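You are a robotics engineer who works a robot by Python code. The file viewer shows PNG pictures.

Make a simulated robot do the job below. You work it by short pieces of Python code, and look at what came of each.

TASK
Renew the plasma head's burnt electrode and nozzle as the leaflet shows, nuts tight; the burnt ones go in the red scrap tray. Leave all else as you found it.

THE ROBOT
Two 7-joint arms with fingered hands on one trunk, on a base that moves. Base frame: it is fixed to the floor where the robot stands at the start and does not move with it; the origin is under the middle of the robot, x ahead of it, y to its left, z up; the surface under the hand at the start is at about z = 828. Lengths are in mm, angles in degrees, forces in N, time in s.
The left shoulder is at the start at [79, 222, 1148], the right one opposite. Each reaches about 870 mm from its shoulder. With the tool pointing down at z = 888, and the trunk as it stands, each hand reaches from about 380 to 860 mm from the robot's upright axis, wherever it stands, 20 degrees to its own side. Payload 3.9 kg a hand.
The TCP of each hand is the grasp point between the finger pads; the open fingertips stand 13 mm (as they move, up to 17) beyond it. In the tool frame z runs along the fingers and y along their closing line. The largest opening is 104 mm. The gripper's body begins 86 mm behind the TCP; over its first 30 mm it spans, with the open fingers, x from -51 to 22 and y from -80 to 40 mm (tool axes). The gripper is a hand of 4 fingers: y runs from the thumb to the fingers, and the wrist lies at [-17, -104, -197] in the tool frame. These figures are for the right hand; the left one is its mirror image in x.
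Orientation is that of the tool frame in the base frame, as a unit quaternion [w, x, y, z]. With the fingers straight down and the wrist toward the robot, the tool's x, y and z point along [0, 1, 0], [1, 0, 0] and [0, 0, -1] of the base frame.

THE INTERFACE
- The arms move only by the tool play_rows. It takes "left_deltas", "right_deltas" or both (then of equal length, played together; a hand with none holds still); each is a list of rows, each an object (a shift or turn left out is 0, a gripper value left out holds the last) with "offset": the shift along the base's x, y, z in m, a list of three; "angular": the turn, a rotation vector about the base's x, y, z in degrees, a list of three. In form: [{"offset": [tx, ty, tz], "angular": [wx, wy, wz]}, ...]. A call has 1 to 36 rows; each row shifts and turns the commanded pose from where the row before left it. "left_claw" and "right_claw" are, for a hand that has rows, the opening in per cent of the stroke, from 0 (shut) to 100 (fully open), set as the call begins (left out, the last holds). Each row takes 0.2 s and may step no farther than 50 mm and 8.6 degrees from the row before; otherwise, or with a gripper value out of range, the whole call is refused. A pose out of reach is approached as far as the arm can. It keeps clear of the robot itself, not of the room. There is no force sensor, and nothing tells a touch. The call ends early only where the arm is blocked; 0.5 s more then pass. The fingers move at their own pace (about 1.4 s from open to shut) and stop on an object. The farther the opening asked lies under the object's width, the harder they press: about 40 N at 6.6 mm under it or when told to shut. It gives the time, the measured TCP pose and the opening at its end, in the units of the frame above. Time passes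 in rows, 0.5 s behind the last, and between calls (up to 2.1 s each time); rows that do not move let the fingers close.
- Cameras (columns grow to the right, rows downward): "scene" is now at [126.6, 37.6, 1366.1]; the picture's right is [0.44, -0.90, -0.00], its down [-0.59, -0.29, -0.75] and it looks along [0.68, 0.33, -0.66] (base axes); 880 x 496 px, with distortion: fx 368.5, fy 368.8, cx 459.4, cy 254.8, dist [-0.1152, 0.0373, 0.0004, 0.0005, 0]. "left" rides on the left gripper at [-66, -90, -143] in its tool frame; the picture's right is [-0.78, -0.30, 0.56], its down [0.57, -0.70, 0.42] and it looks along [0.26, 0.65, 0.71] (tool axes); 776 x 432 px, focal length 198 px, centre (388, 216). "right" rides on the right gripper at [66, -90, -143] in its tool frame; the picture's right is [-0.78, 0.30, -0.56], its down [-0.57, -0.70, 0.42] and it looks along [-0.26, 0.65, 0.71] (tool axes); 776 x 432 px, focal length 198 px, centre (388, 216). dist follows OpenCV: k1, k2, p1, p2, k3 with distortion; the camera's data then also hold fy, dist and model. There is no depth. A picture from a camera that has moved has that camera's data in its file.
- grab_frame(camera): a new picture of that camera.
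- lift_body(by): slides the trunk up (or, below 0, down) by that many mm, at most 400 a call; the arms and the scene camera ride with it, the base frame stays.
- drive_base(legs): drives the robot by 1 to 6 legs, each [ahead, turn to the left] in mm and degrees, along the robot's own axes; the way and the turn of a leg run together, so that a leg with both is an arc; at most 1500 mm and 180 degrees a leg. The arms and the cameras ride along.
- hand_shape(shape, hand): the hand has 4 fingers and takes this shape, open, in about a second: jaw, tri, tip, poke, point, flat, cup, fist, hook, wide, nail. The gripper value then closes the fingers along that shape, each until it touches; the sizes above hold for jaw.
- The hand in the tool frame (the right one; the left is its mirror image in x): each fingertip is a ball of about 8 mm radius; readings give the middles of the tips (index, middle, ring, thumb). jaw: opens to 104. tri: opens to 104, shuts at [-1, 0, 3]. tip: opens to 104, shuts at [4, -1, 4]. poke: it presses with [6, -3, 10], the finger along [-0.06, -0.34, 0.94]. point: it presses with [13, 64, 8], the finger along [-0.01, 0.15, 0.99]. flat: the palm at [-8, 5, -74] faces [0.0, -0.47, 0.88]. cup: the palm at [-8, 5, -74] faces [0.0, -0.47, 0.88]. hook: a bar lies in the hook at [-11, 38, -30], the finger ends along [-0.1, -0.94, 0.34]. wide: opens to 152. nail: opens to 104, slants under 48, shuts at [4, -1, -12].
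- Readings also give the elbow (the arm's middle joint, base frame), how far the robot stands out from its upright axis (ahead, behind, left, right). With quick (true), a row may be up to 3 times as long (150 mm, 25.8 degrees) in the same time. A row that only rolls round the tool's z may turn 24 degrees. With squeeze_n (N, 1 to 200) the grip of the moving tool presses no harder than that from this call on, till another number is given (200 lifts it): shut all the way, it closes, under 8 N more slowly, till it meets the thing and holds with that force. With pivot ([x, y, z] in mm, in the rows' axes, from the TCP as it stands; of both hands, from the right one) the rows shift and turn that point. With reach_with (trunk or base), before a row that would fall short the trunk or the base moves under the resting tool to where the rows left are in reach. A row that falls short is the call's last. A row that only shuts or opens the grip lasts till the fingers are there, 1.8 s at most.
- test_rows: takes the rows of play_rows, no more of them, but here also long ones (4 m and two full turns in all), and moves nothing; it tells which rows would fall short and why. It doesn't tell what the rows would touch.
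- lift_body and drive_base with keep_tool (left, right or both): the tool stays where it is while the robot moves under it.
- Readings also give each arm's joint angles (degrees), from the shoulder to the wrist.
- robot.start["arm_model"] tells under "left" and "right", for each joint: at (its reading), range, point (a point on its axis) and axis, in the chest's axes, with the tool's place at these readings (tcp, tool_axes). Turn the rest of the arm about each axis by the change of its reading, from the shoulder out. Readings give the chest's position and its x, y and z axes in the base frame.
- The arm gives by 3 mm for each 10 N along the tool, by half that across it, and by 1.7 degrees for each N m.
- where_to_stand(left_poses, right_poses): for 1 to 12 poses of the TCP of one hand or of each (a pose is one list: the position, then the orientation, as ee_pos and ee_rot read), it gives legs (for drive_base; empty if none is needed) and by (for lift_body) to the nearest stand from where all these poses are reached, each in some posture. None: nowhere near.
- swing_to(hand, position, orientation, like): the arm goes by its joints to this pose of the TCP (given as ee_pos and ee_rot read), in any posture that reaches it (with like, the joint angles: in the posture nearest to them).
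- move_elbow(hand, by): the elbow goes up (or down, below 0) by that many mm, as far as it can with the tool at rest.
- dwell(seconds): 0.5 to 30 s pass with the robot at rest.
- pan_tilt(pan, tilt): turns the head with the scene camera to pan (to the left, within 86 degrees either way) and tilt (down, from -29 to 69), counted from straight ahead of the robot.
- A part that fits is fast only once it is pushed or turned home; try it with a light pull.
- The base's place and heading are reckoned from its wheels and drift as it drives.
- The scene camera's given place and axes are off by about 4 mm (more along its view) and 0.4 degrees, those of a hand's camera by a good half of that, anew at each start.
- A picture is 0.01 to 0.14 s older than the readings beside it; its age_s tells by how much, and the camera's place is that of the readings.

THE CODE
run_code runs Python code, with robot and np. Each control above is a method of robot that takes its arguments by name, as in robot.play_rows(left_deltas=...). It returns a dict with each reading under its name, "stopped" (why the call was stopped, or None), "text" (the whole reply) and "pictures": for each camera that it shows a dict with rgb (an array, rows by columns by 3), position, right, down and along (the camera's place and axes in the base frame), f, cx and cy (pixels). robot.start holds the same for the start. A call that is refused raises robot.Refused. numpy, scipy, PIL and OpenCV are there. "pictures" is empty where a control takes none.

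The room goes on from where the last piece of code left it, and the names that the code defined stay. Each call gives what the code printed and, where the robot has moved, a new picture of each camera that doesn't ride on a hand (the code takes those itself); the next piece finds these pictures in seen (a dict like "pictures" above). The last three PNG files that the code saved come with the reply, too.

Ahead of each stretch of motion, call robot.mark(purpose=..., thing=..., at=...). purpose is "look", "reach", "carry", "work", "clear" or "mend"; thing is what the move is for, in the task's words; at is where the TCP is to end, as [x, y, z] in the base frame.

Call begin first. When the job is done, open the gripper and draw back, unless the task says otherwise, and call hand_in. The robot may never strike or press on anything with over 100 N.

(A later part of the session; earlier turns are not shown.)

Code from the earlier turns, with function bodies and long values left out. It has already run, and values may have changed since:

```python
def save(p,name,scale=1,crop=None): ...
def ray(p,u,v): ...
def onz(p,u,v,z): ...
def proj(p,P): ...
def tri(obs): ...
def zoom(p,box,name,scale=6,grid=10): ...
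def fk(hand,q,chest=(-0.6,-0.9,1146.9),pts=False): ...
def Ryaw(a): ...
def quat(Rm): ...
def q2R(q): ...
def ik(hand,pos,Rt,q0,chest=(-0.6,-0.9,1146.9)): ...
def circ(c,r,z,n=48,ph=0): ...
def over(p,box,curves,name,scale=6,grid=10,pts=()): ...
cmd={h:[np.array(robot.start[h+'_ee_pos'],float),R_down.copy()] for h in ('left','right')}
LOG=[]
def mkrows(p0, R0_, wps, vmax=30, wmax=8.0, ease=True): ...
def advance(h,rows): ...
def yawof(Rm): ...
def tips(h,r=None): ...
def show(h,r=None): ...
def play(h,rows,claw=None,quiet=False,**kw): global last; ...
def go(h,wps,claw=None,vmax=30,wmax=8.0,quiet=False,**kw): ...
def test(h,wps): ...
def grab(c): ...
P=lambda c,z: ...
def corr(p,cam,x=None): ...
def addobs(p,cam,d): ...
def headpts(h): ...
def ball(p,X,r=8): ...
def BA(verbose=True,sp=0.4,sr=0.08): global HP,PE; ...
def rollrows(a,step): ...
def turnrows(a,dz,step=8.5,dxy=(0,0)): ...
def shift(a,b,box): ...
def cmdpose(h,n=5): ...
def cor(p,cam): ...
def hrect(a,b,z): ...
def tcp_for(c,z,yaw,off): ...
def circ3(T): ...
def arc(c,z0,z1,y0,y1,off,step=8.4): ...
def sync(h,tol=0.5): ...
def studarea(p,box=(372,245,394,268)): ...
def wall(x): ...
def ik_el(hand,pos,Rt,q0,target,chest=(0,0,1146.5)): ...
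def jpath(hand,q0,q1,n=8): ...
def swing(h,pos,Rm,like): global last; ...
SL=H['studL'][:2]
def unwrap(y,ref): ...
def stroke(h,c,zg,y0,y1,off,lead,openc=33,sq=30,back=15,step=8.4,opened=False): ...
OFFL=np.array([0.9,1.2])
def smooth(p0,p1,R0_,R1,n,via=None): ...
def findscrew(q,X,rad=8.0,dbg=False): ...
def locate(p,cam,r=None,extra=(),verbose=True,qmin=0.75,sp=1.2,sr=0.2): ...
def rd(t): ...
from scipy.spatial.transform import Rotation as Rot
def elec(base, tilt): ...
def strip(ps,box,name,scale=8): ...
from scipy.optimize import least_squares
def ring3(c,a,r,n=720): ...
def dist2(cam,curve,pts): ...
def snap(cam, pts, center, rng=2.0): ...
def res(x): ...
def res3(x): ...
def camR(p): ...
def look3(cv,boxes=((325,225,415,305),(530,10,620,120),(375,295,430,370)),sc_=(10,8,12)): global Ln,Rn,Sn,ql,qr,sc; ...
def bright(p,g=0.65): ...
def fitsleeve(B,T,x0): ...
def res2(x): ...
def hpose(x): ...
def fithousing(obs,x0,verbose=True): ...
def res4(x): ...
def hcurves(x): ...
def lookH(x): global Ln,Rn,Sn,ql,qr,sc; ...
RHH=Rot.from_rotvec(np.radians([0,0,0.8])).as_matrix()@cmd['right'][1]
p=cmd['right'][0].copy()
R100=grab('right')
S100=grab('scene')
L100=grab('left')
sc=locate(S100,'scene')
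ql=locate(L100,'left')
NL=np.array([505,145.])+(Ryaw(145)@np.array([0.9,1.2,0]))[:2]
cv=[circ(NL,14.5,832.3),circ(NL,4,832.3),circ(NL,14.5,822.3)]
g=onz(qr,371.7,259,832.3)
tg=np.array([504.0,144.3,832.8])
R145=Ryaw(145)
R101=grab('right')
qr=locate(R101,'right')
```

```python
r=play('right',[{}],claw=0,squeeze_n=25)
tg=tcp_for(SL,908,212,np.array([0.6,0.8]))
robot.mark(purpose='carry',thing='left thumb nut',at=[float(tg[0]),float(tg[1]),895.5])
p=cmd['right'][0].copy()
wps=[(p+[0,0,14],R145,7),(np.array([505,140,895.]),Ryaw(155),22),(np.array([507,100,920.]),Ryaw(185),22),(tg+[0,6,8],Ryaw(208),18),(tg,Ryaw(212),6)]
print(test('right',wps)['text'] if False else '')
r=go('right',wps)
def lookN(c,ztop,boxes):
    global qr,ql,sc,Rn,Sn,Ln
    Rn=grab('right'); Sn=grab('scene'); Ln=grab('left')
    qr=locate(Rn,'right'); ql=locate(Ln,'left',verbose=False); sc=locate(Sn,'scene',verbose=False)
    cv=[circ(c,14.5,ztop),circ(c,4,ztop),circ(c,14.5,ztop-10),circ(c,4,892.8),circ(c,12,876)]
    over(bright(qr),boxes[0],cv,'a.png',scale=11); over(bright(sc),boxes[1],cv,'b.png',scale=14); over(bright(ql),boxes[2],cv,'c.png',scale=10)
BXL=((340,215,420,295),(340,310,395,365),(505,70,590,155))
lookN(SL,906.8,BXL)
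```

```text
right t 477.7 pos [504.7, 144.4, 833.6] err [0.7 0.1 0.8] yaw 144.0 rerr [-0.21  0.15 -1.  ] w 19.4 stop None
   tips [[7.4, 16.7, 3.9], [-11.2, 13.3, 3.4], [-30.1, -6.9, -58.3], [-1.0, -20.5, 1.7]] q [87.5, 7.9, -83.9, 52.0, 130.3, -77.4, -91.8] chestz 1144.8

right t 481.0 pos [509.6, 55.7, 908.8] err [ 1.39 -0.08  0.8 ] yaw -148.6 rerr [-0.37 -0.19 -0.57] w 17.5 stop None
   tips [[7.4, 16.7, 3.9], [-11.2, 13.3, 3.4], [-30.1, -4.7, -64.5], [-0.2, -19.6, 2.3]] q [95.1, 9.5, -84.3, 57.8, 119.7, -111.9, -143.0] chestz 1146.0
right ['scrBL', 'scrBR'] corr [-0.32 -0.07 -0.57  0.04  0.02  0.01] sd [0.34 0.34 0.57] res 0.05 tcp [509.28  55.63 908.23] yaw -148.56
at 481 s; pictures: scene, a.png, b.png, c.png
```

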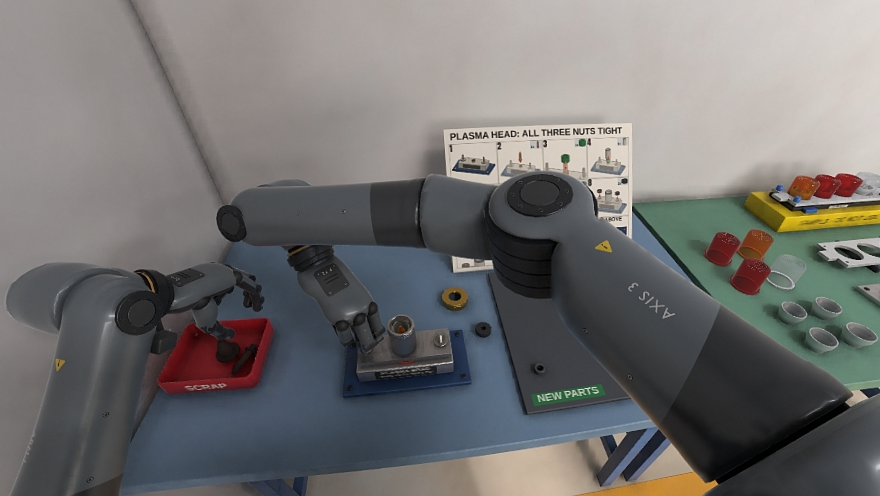

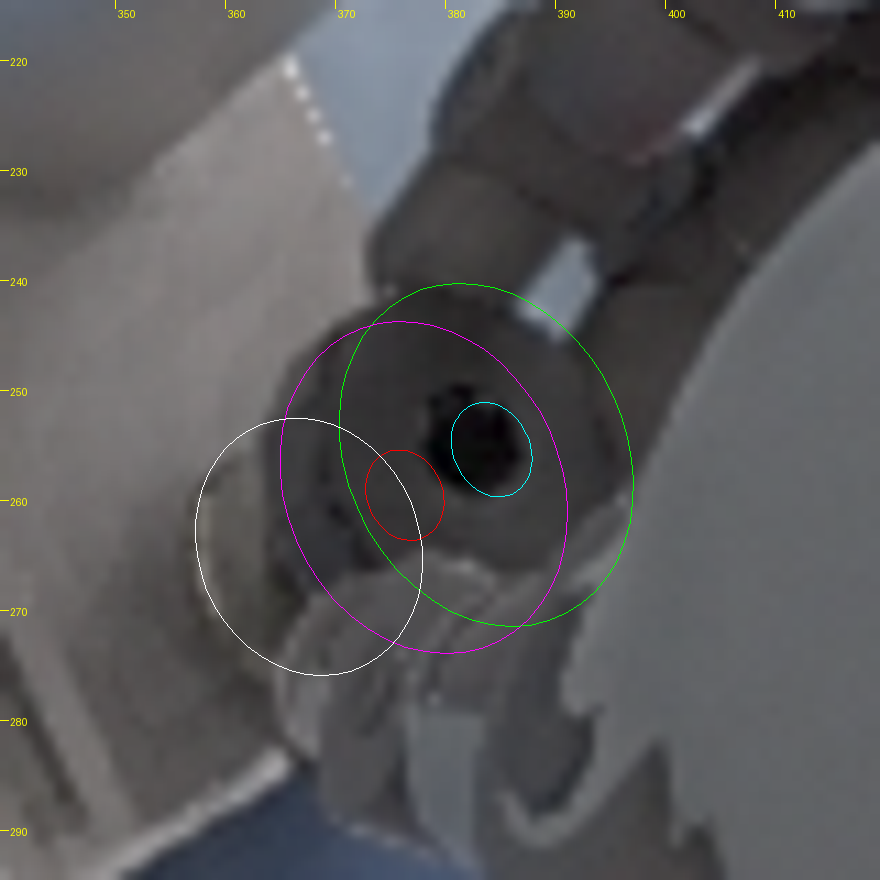

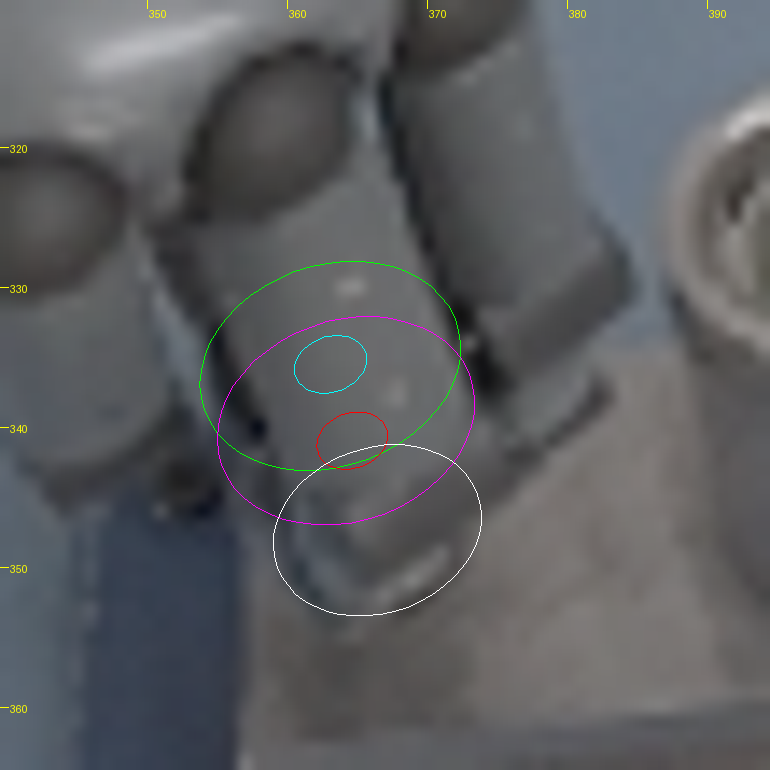

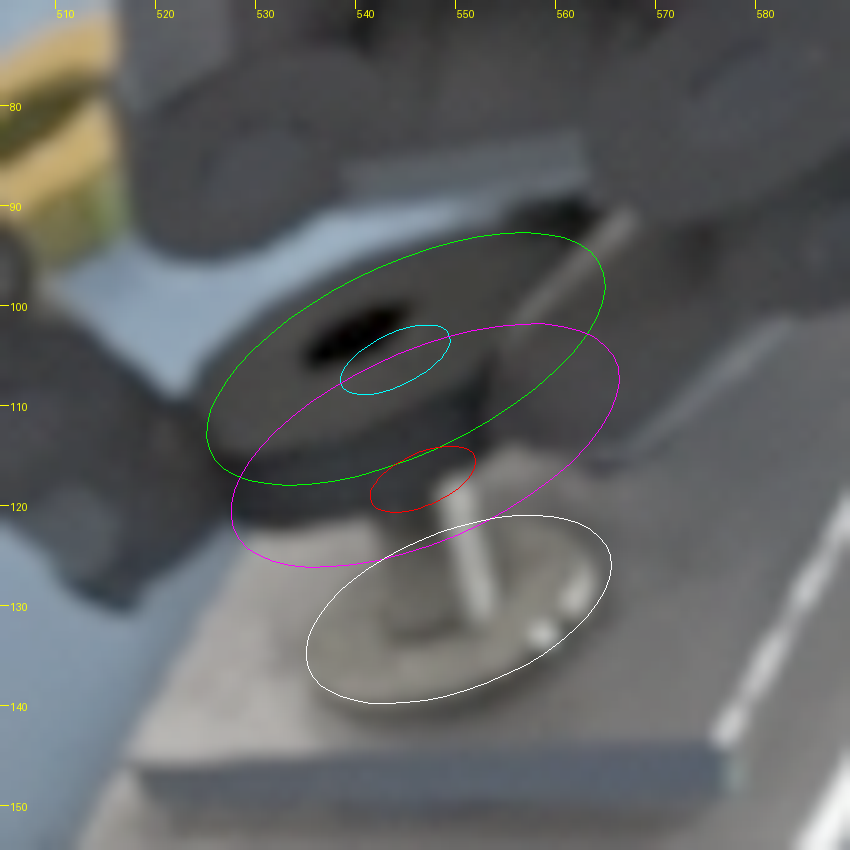

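```python
print(tri([(qr,382.3,254.6),(ql,540.3,103.0)]))
def fitnut(Tp,Bp,holes,x0,R0=14.5,H0=9.0):
    def res(x):
        a=np.array([x[3],x[4],1]);a=a/np.linalg.norm(a);o=[]
        for (c_,pts) in Tp: o+=list(dist2(c_,ring3(x[:3],a,x[6],90),pts))
        for (c_,pts) in Bp: o+=list(dist2(c_,ring3(x[:3]-x[5]*a,a,x[6],90),pts))
        for (c_,u,v) in holes: o+=list(1.5*(np.asarray(proj(c_,x[None,:3]))[0]-[u,v]))
        return np.array(o+[(x[6]-R0)*1,(x[5]-H0)*0.3])
    s=least_squares(res,list(x0)+[0,0,H0,R0]); x=s.x; a=np.array([x[3],x[4],1]);a=a/np.linalg.norm(a)
    print('top',x[:3],'bottom',x[:3]-x[5]*a,'tilt deg',np.degrees(x[3:5]),'H,R',x[5:],'res',np.abs(s.fun).max()); return x
x=fitnut([(ql,[(523.3,111.5),(526,114.8),(533,115),(545,111.7),(550,91.7),(540,95.5),(530,102)]),(qr,[(369,252),(370,260),(381,240.8),(390,245),(396,256)])],
         [(ql,[(526,121.3),(535,122.4),(545,120),(553,114)]),(qr,[(363.3,256),(364,263),(368,269),(366,247)])],[(qr,382.3,254.6),(ql,540.3,103.0)],[508,55,907])
a=np.array([x[3],x[4],1]);a/=np.linalg.norm(a)
cv=[ring3(x[:3],a,x[6],60),ring3(x[:3],a,4.3,60),ring3(x[:3]-a*x[5],a,x[6],60),circ(SL,4,892.8),circ(SL,4,876)]
over(bright(qr),BXL[0],cv,'a.png',scale=11); over(bright(ql),BXL[2],cv,'c.png',scale=10)
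print(cmd['right'][0],cmdpose('right'))
```

```text
(array([510.92,  53.21, 908.96]), [0.1, 0.1])
top [510.83  53.3  908.53] bottom [510.5   53.7  899.47] tilt deg [ 2.12 -2.51] H,R [ 9.08 14.06] res 1.3761848751047145
[508.21  55.78 908.  ] [508.48  56.53 907.58]
at 481 s; pictures: scene, a.png, c.png
```

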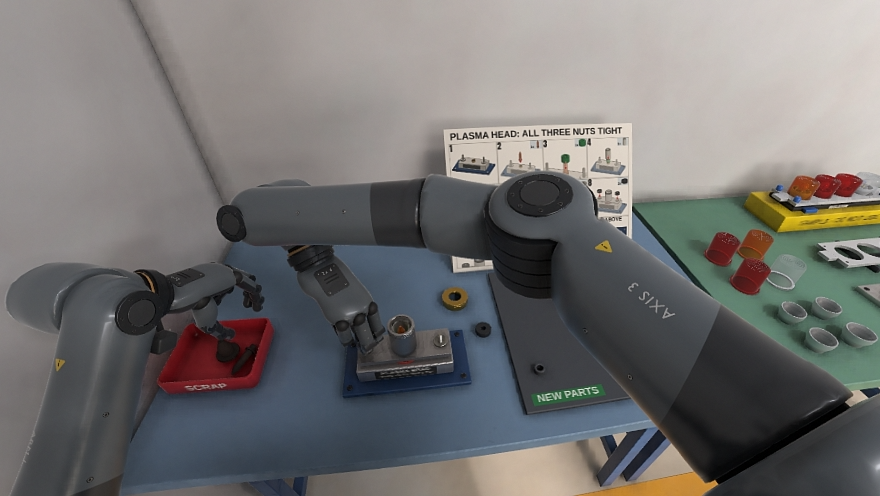

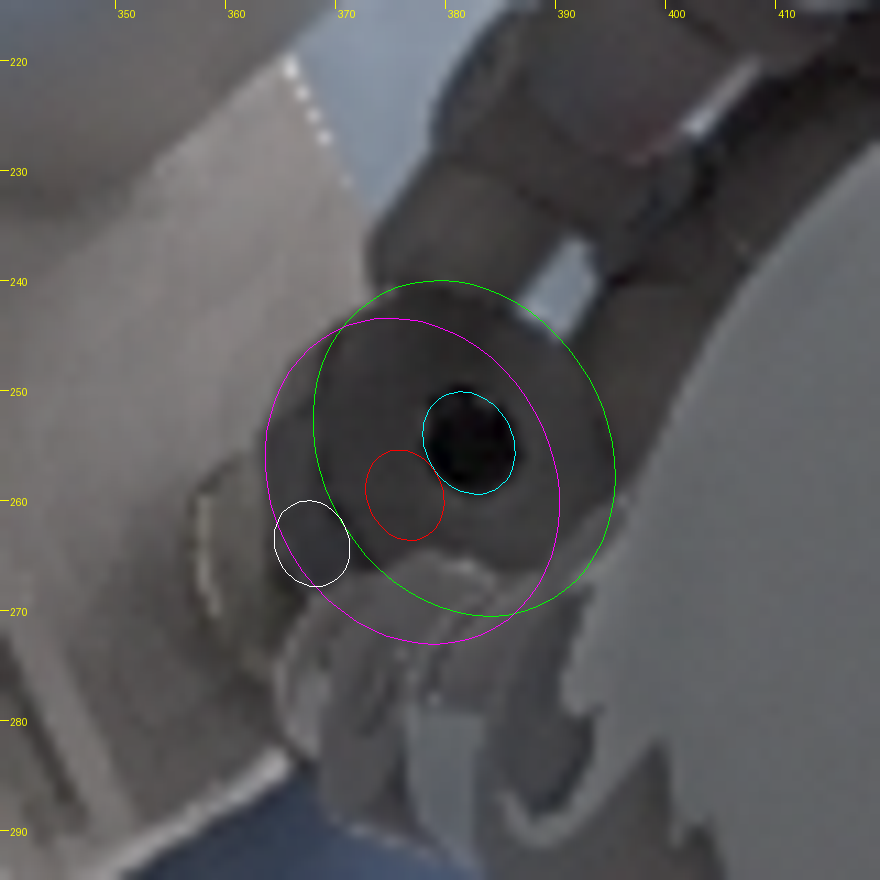

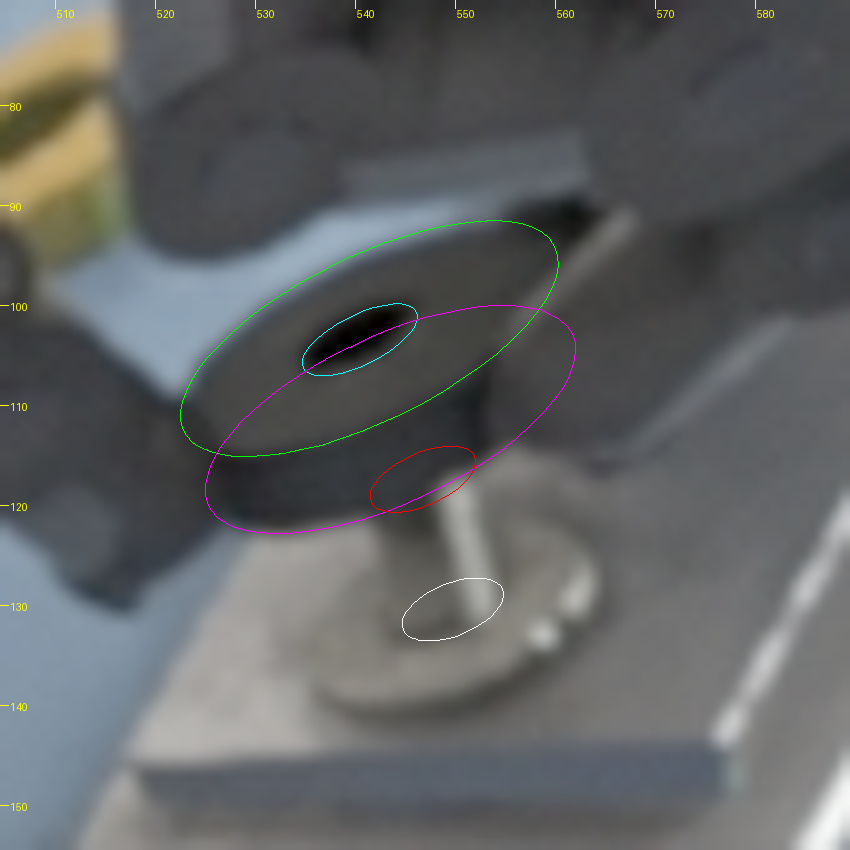

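```python
RN=Rot.from_rotvec(np.radians([-1.2,-1.0,0])).as_matrix()@cmd['right'][1]
p=cmd['right'][0]+[-2.5,1.3,-5]
r=go('right',[(p,RN,2.5)])
lookN(SL,903.5,BXL)
```

```text
right t 482.1 pos [505.2, 57.3, 903.2] err [-0.51  0.22  0.2 ] yaw -148.7 rerr [-0.12  0.02 -0.67] w 17.5 stop None
   tips [[7.4, 16.7, 3.9], [-11.2, 13.3, 3.4], [-30.1, -4.7, -64.5], [0.3, -19.1, 1.6]] q [94.8, 9.1, -84.7, 58.5, 119.2, -111.4, -141.7] chestz 1146.0
right ['scrBL', 'scrBR'] corr [ 0.2  -1.03 -0.72  0.05  0.    0.17] sd [0.32 0.33 0.57] res 0.09 tcp [505.4   56.27 902.48] yaw -148.50
at 482 s; pictures: scene, a.png, b.png, c.png
```

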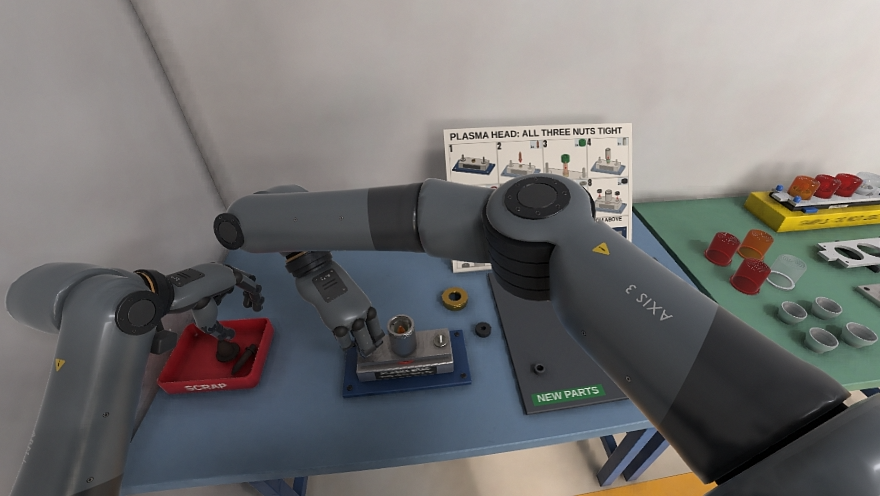

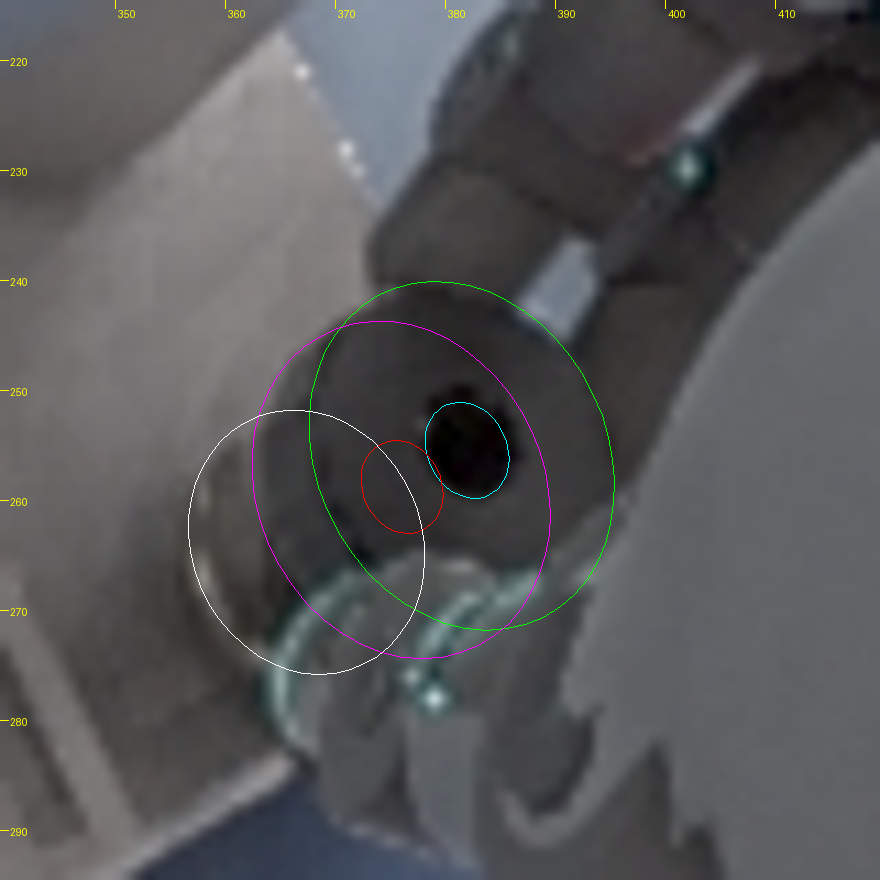

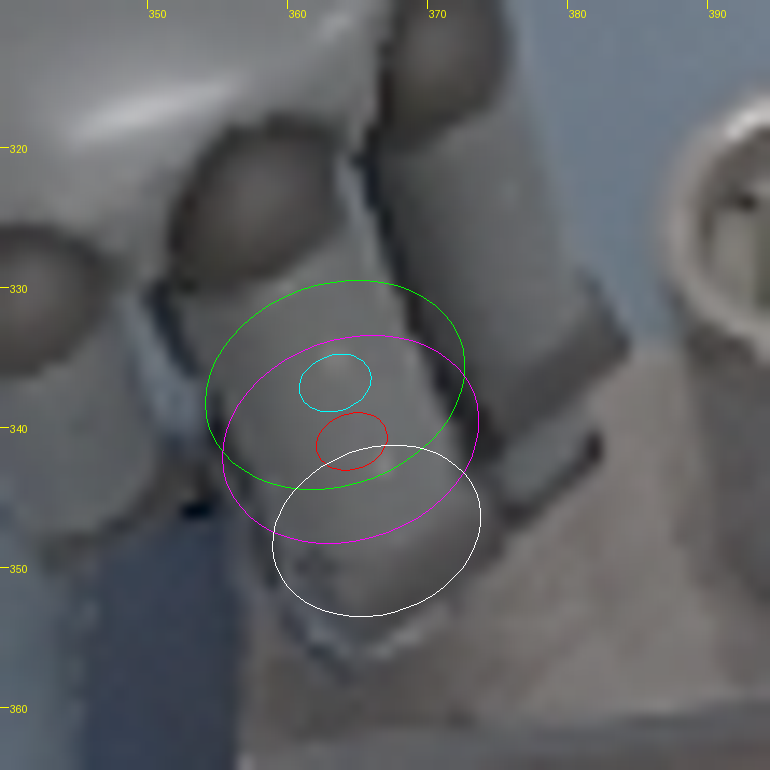

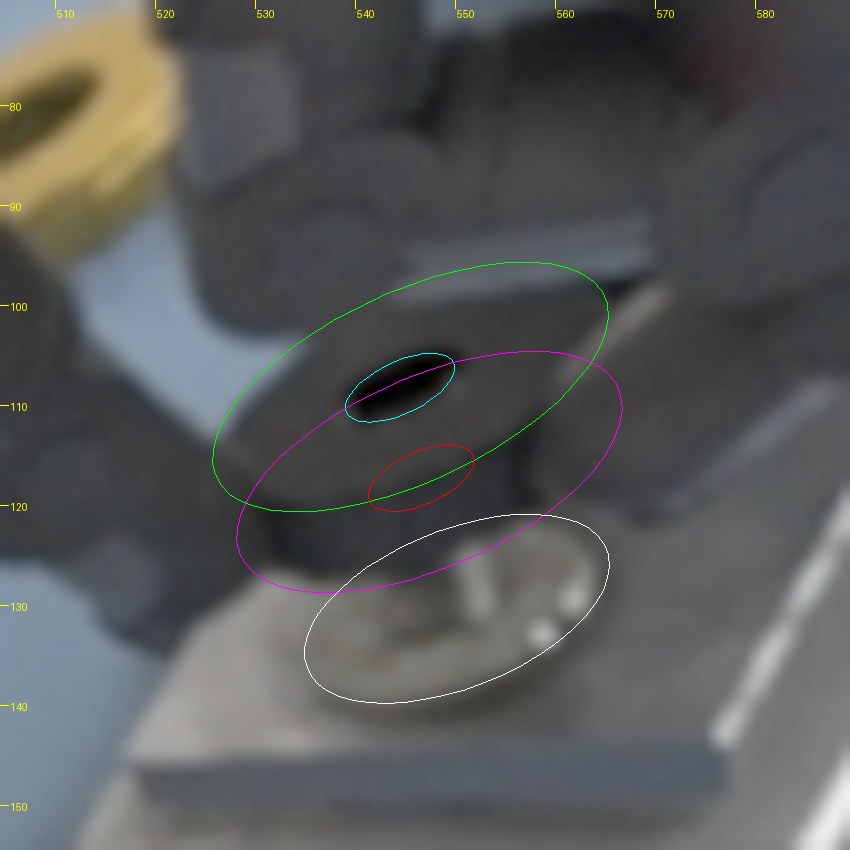

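```python
p=cmd['right'][0]+[0.6,0.3,0]
r=go('right',[(p+[0,0,-1],RN,2),(p+[0,0,-9],RN,1.8)])
lookN(SL,895,BXL)
print(cmd['right'][0],cmdpose('right'))
```

```text
right t 483.5 pos [507.2, 56.7, 894.5] err [ 0.89 -0.68  0.5 ] yaw -148.7 rerr [-0.22  0.08 -0.67] w 16.3 stop None
   tips [[7.4, 16.7, 3.9], [-11.2, 13.3, 3.4], [-30.1, -4.7, -64.5], [1.0, -20.4, 2.8]] q [94.0, 8.4, -85.0, 57.7, 118.4, -111.0, -142.2] chestz 1146.1
right ['scrBL', 'scrBR'] corr [ 1.04 -0.57 -0.7   0.03 -0.02  0.1 ] sd [0.3  0.3  0.55] res 0.06 tcp [508.24  56.13 893.8 ] yaw -148.57
[506.31  57.38 894.  ] [506.48  57.94 893.43]
at 484 s; pictures: scene, a.png, b.png, c.png
```

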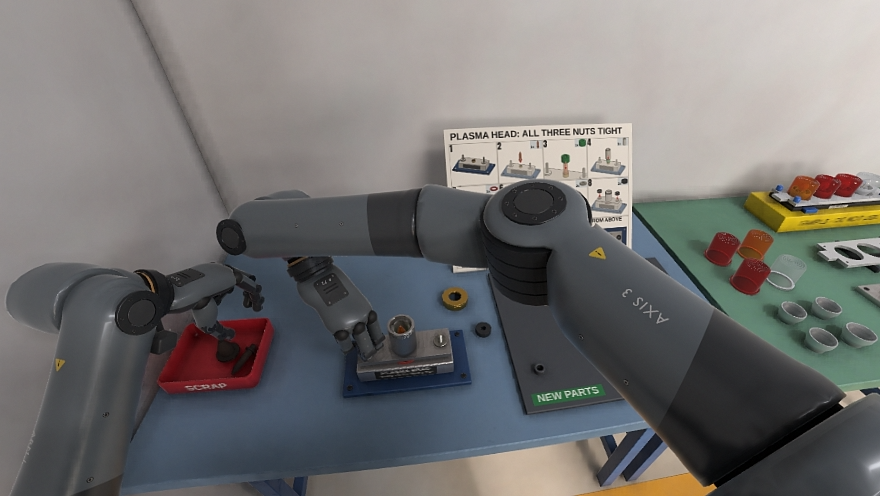

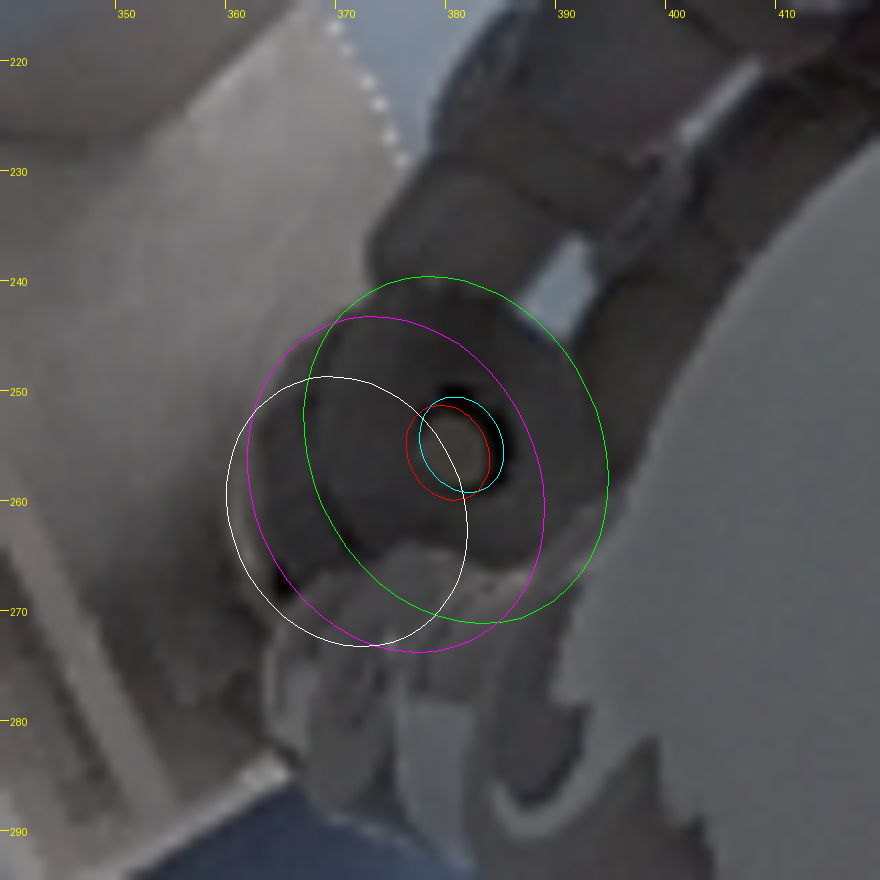

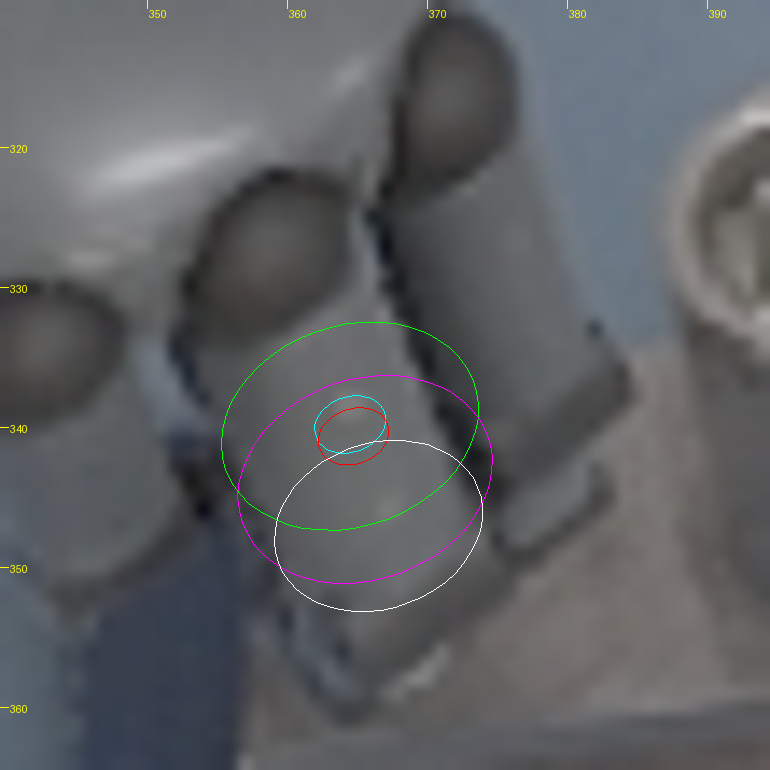

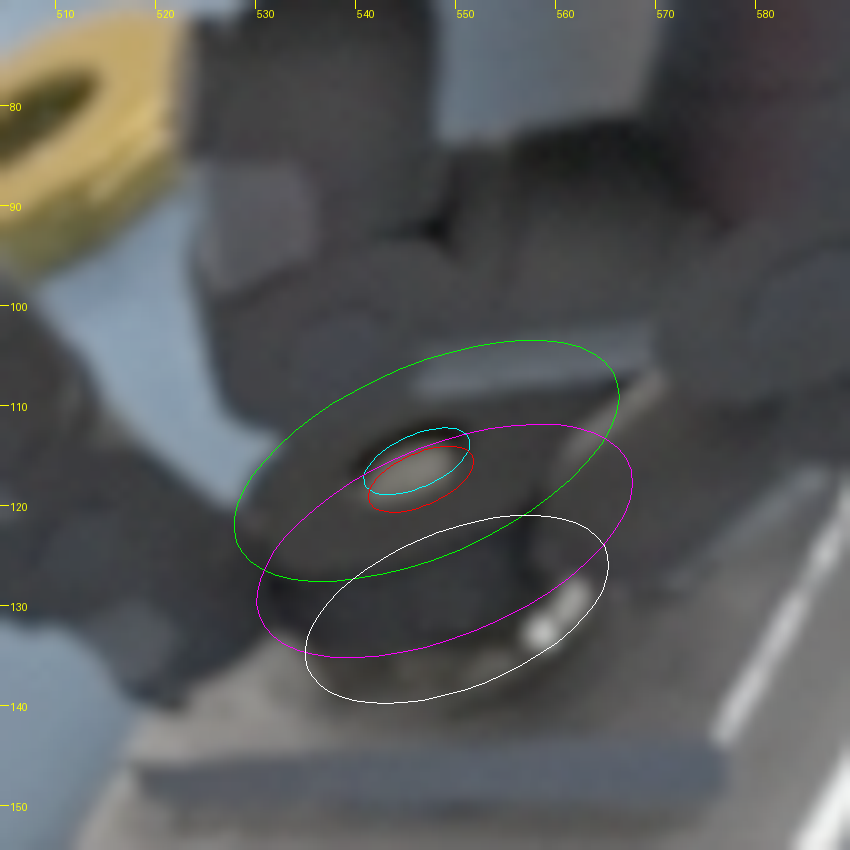

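```python
p=cmd['right'][0]+[0,-0.5,0]
RN=Ryaw(212)
r=go('right',[(p+[0.4,0,-5],RN,1.7)])
lookN(SL,891,BXL)
print(cmd['right'][0],cmdpose('right'))
```

```text
right t 484.4 pos [505.5, 57.2, 893.4] err [-1.21  0.32  4.4 ] yaw -148.8 rerr [-0.38 -0.45 -0.82] w 16.8 stop None
   tips [[7.4, 16.7, 3.9], [-11.5, 11.8, 3.4], [-30.1, -4.7, -64.5], [1.0, -20.4, 2.8]] q [93.5, 8.6, -84.5, 57.4, 118.3, -110.8, -143.0] chestz 1146.2
right ['scrBL', 'scrBR'] corr [ 0.31 -1.26 -0.64  0.01  0.    0.08] sd [0.29 0.3  0.54] res 0.07 tcp [505.81  55.94 892.76] yaw -148.74
[506.71  56.88 889.  ] [506.72  57.26 888.25]
at 484 s; pictures: scene, a.png, b.png, c.png
```

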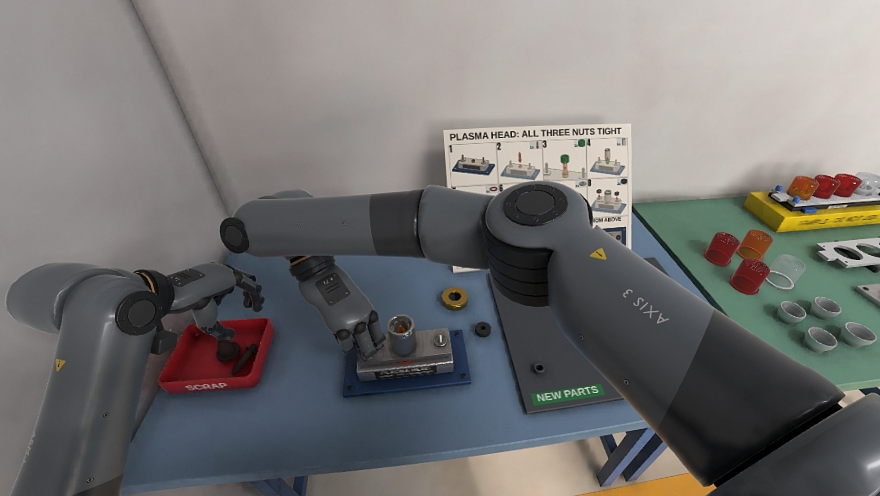

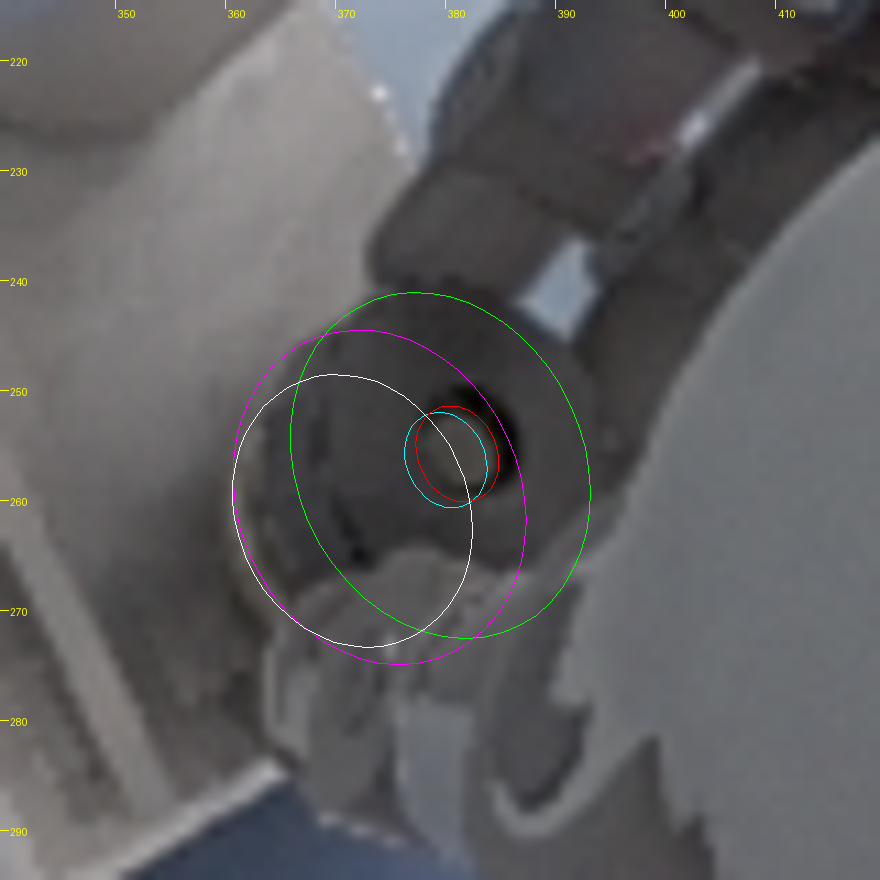

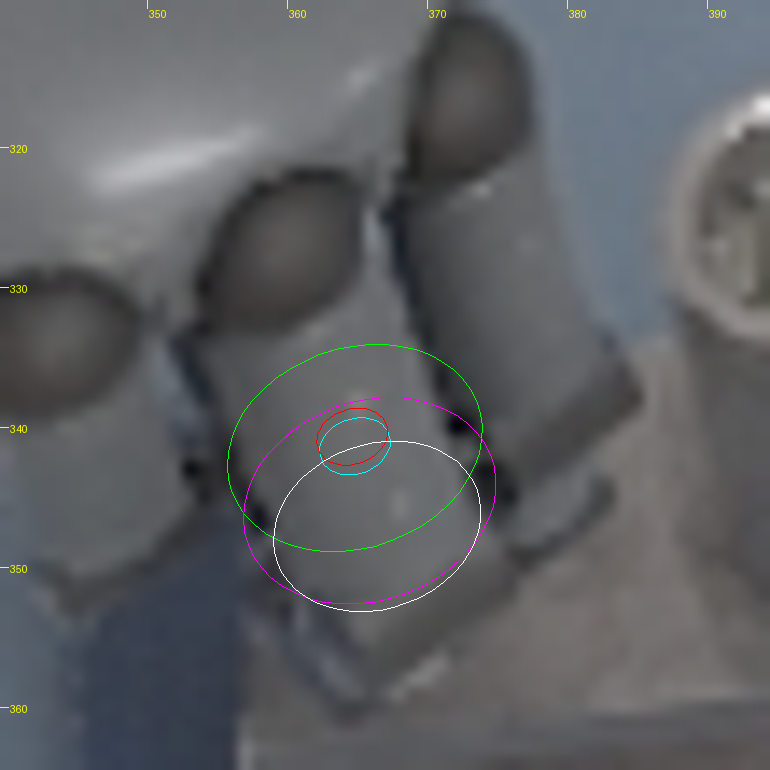

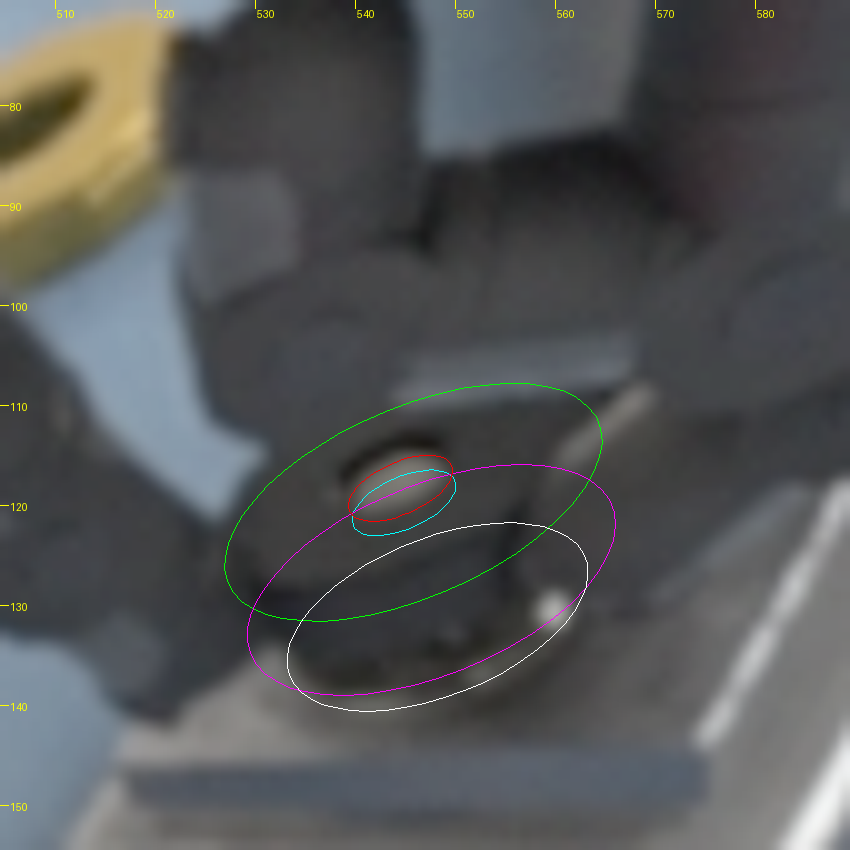

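```python
robot.mark(purpose='work',thing='left thumb nut',at=[float(SL[0]),float(SL[1]),890.])
o1=np.array([2.0,0.0])
r=go('right',[(tcp_for(SL,891.5,212,o1),Ryaw(212),3)]+arc(SL,891.5,891.3,212,123,o1))
lookN(SL,894.2,BXL)
print(cmd['right'][0],cmdpose('right'))
```

```text
right t 487.3 pos [508.7, 57.5, 892.9] err [-0.83  1.56  1.6 ] yaw 122.5 rerr [-0.17  0.19 -0.48] w 16.3 stop None
   tips [[7.4, 16.7, 3.9], [-10.9, 13.4, 3.6], [-30.1, -4.7, -64.5], [-1.7, -19.5, 2.0]] q [91.2, 37.6, -87.2, 86.2, 133.6, -60.8, -70.3] chestz 1146.2
right ['scrFR'] corr [ 0.17 -0.28  0.01 -0.01 -0.    0.02] sd [0.59 0.42 1.15] res 0.01 tcp [508.87  57.22 892.91] yaw 122.54
[509.53  55.94 891.3 ] [509.5   56.16 890.9 ]
at 487 s; pictures: scene, a.png, b.png, c.png
```

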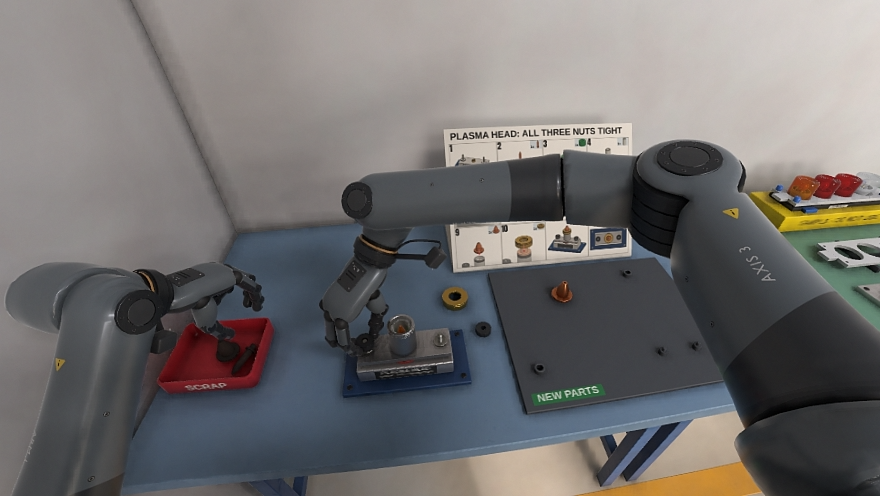

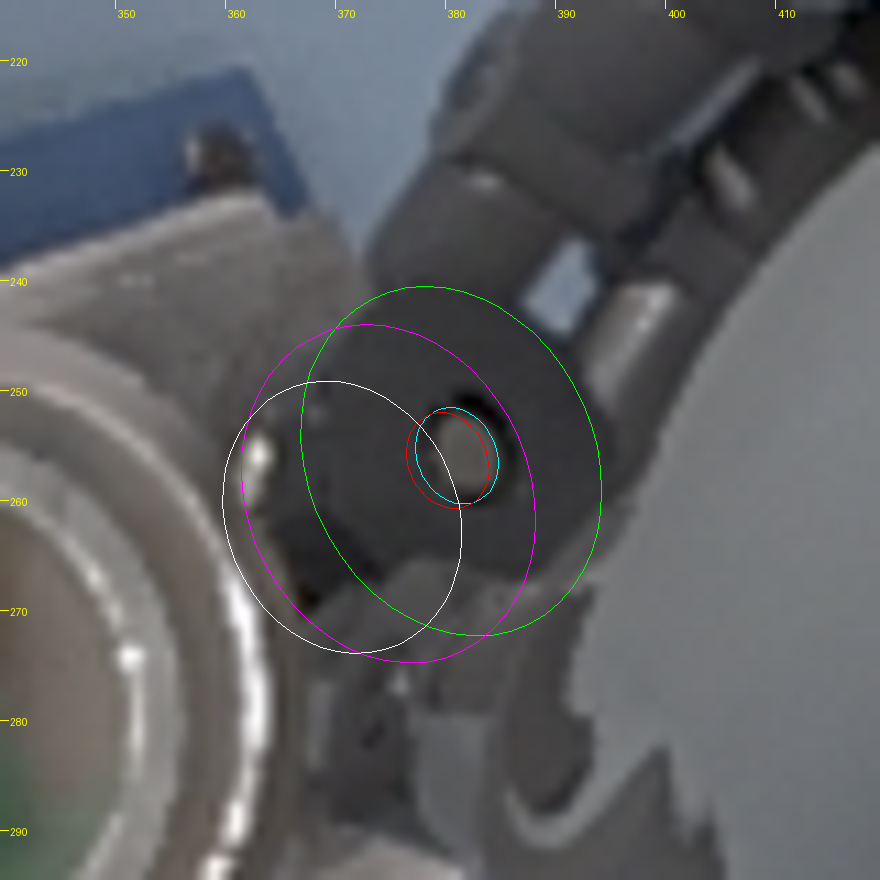

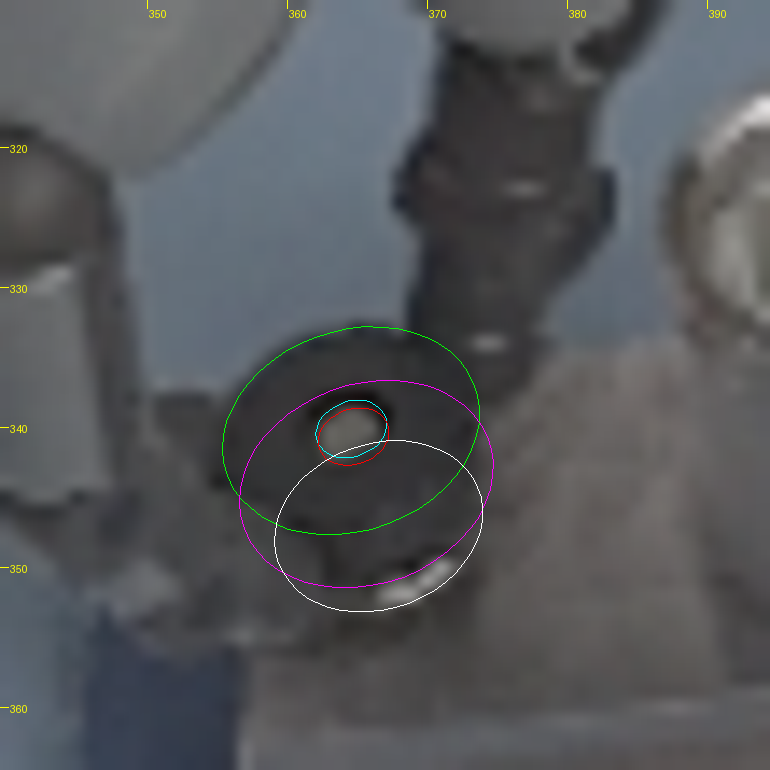

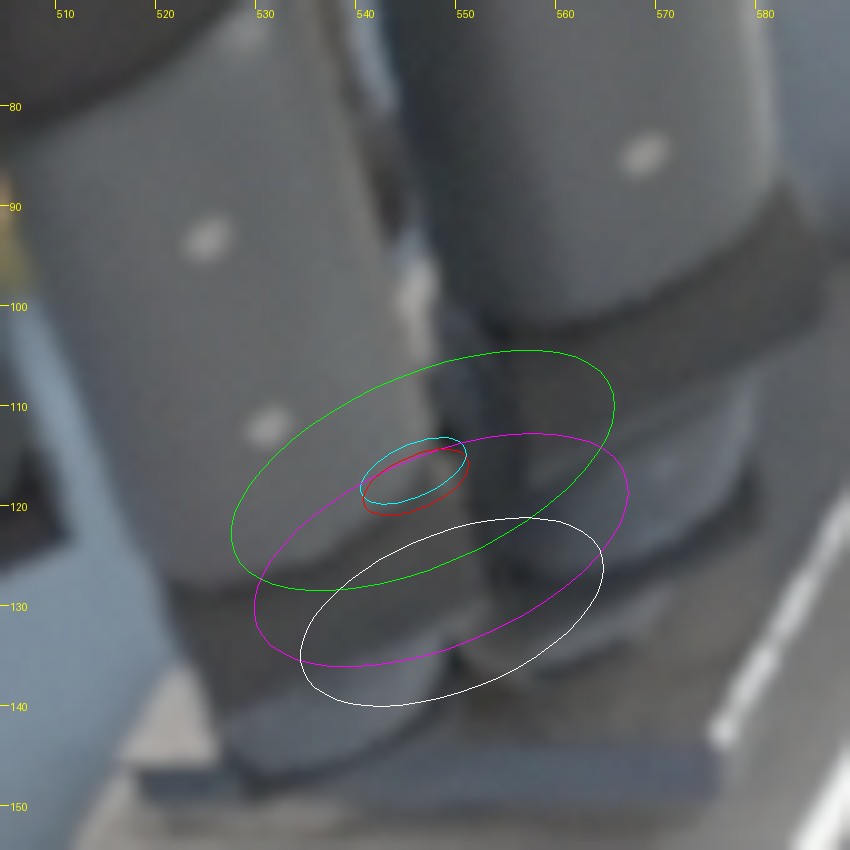

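```python
TL=89
for k in range(3):
    stroke('right',SL,894.3-0.3*k,214,123,np.array(OFFL),-2.2); TL+=91
lookN(SL,893.2,BXL)
print(cmd['right'][0],cmdpose('right'))
```

```text
t 493.6 zg 894.3 z0 893.9 z1 893.5 yaw 122.5 c0 [506.44  57.12  11.91] [1.72 1.91] c1 [508.88  56.83  12.3 ] [1.81 1.44] w 16.4 None
t 500.0 zg 894.0 z0 893.0 z1 892.1 yaw 122.2 c0 [506.93  56.05  13.56] [-0.03  1.01] c1 [508.82  54.42  13.04] [1.34 1.  ] w 16.5 None
t 506.3 zg 893.7 z0 894.2 z1 893.1 yaw 122.4 c0 [508.22  55.89  13.29] [1.04 1.85] c1 [506.31  56.4   12.92] [1.66 2.  ] w 17.9 None
right ['scrFR'] corr [ 0.72 -1.62  0.13 -0.06 -0.02  0.1 ] sd [0.59 0.41 1.16] res 0.03 tcp [509.52  53.98 893.23] yaw 122.51
[509.26  54.33 891.5 ] [509.24  54.72 890.88]
at 506 s; pictures: scene, a.png, b.png, c.png
```

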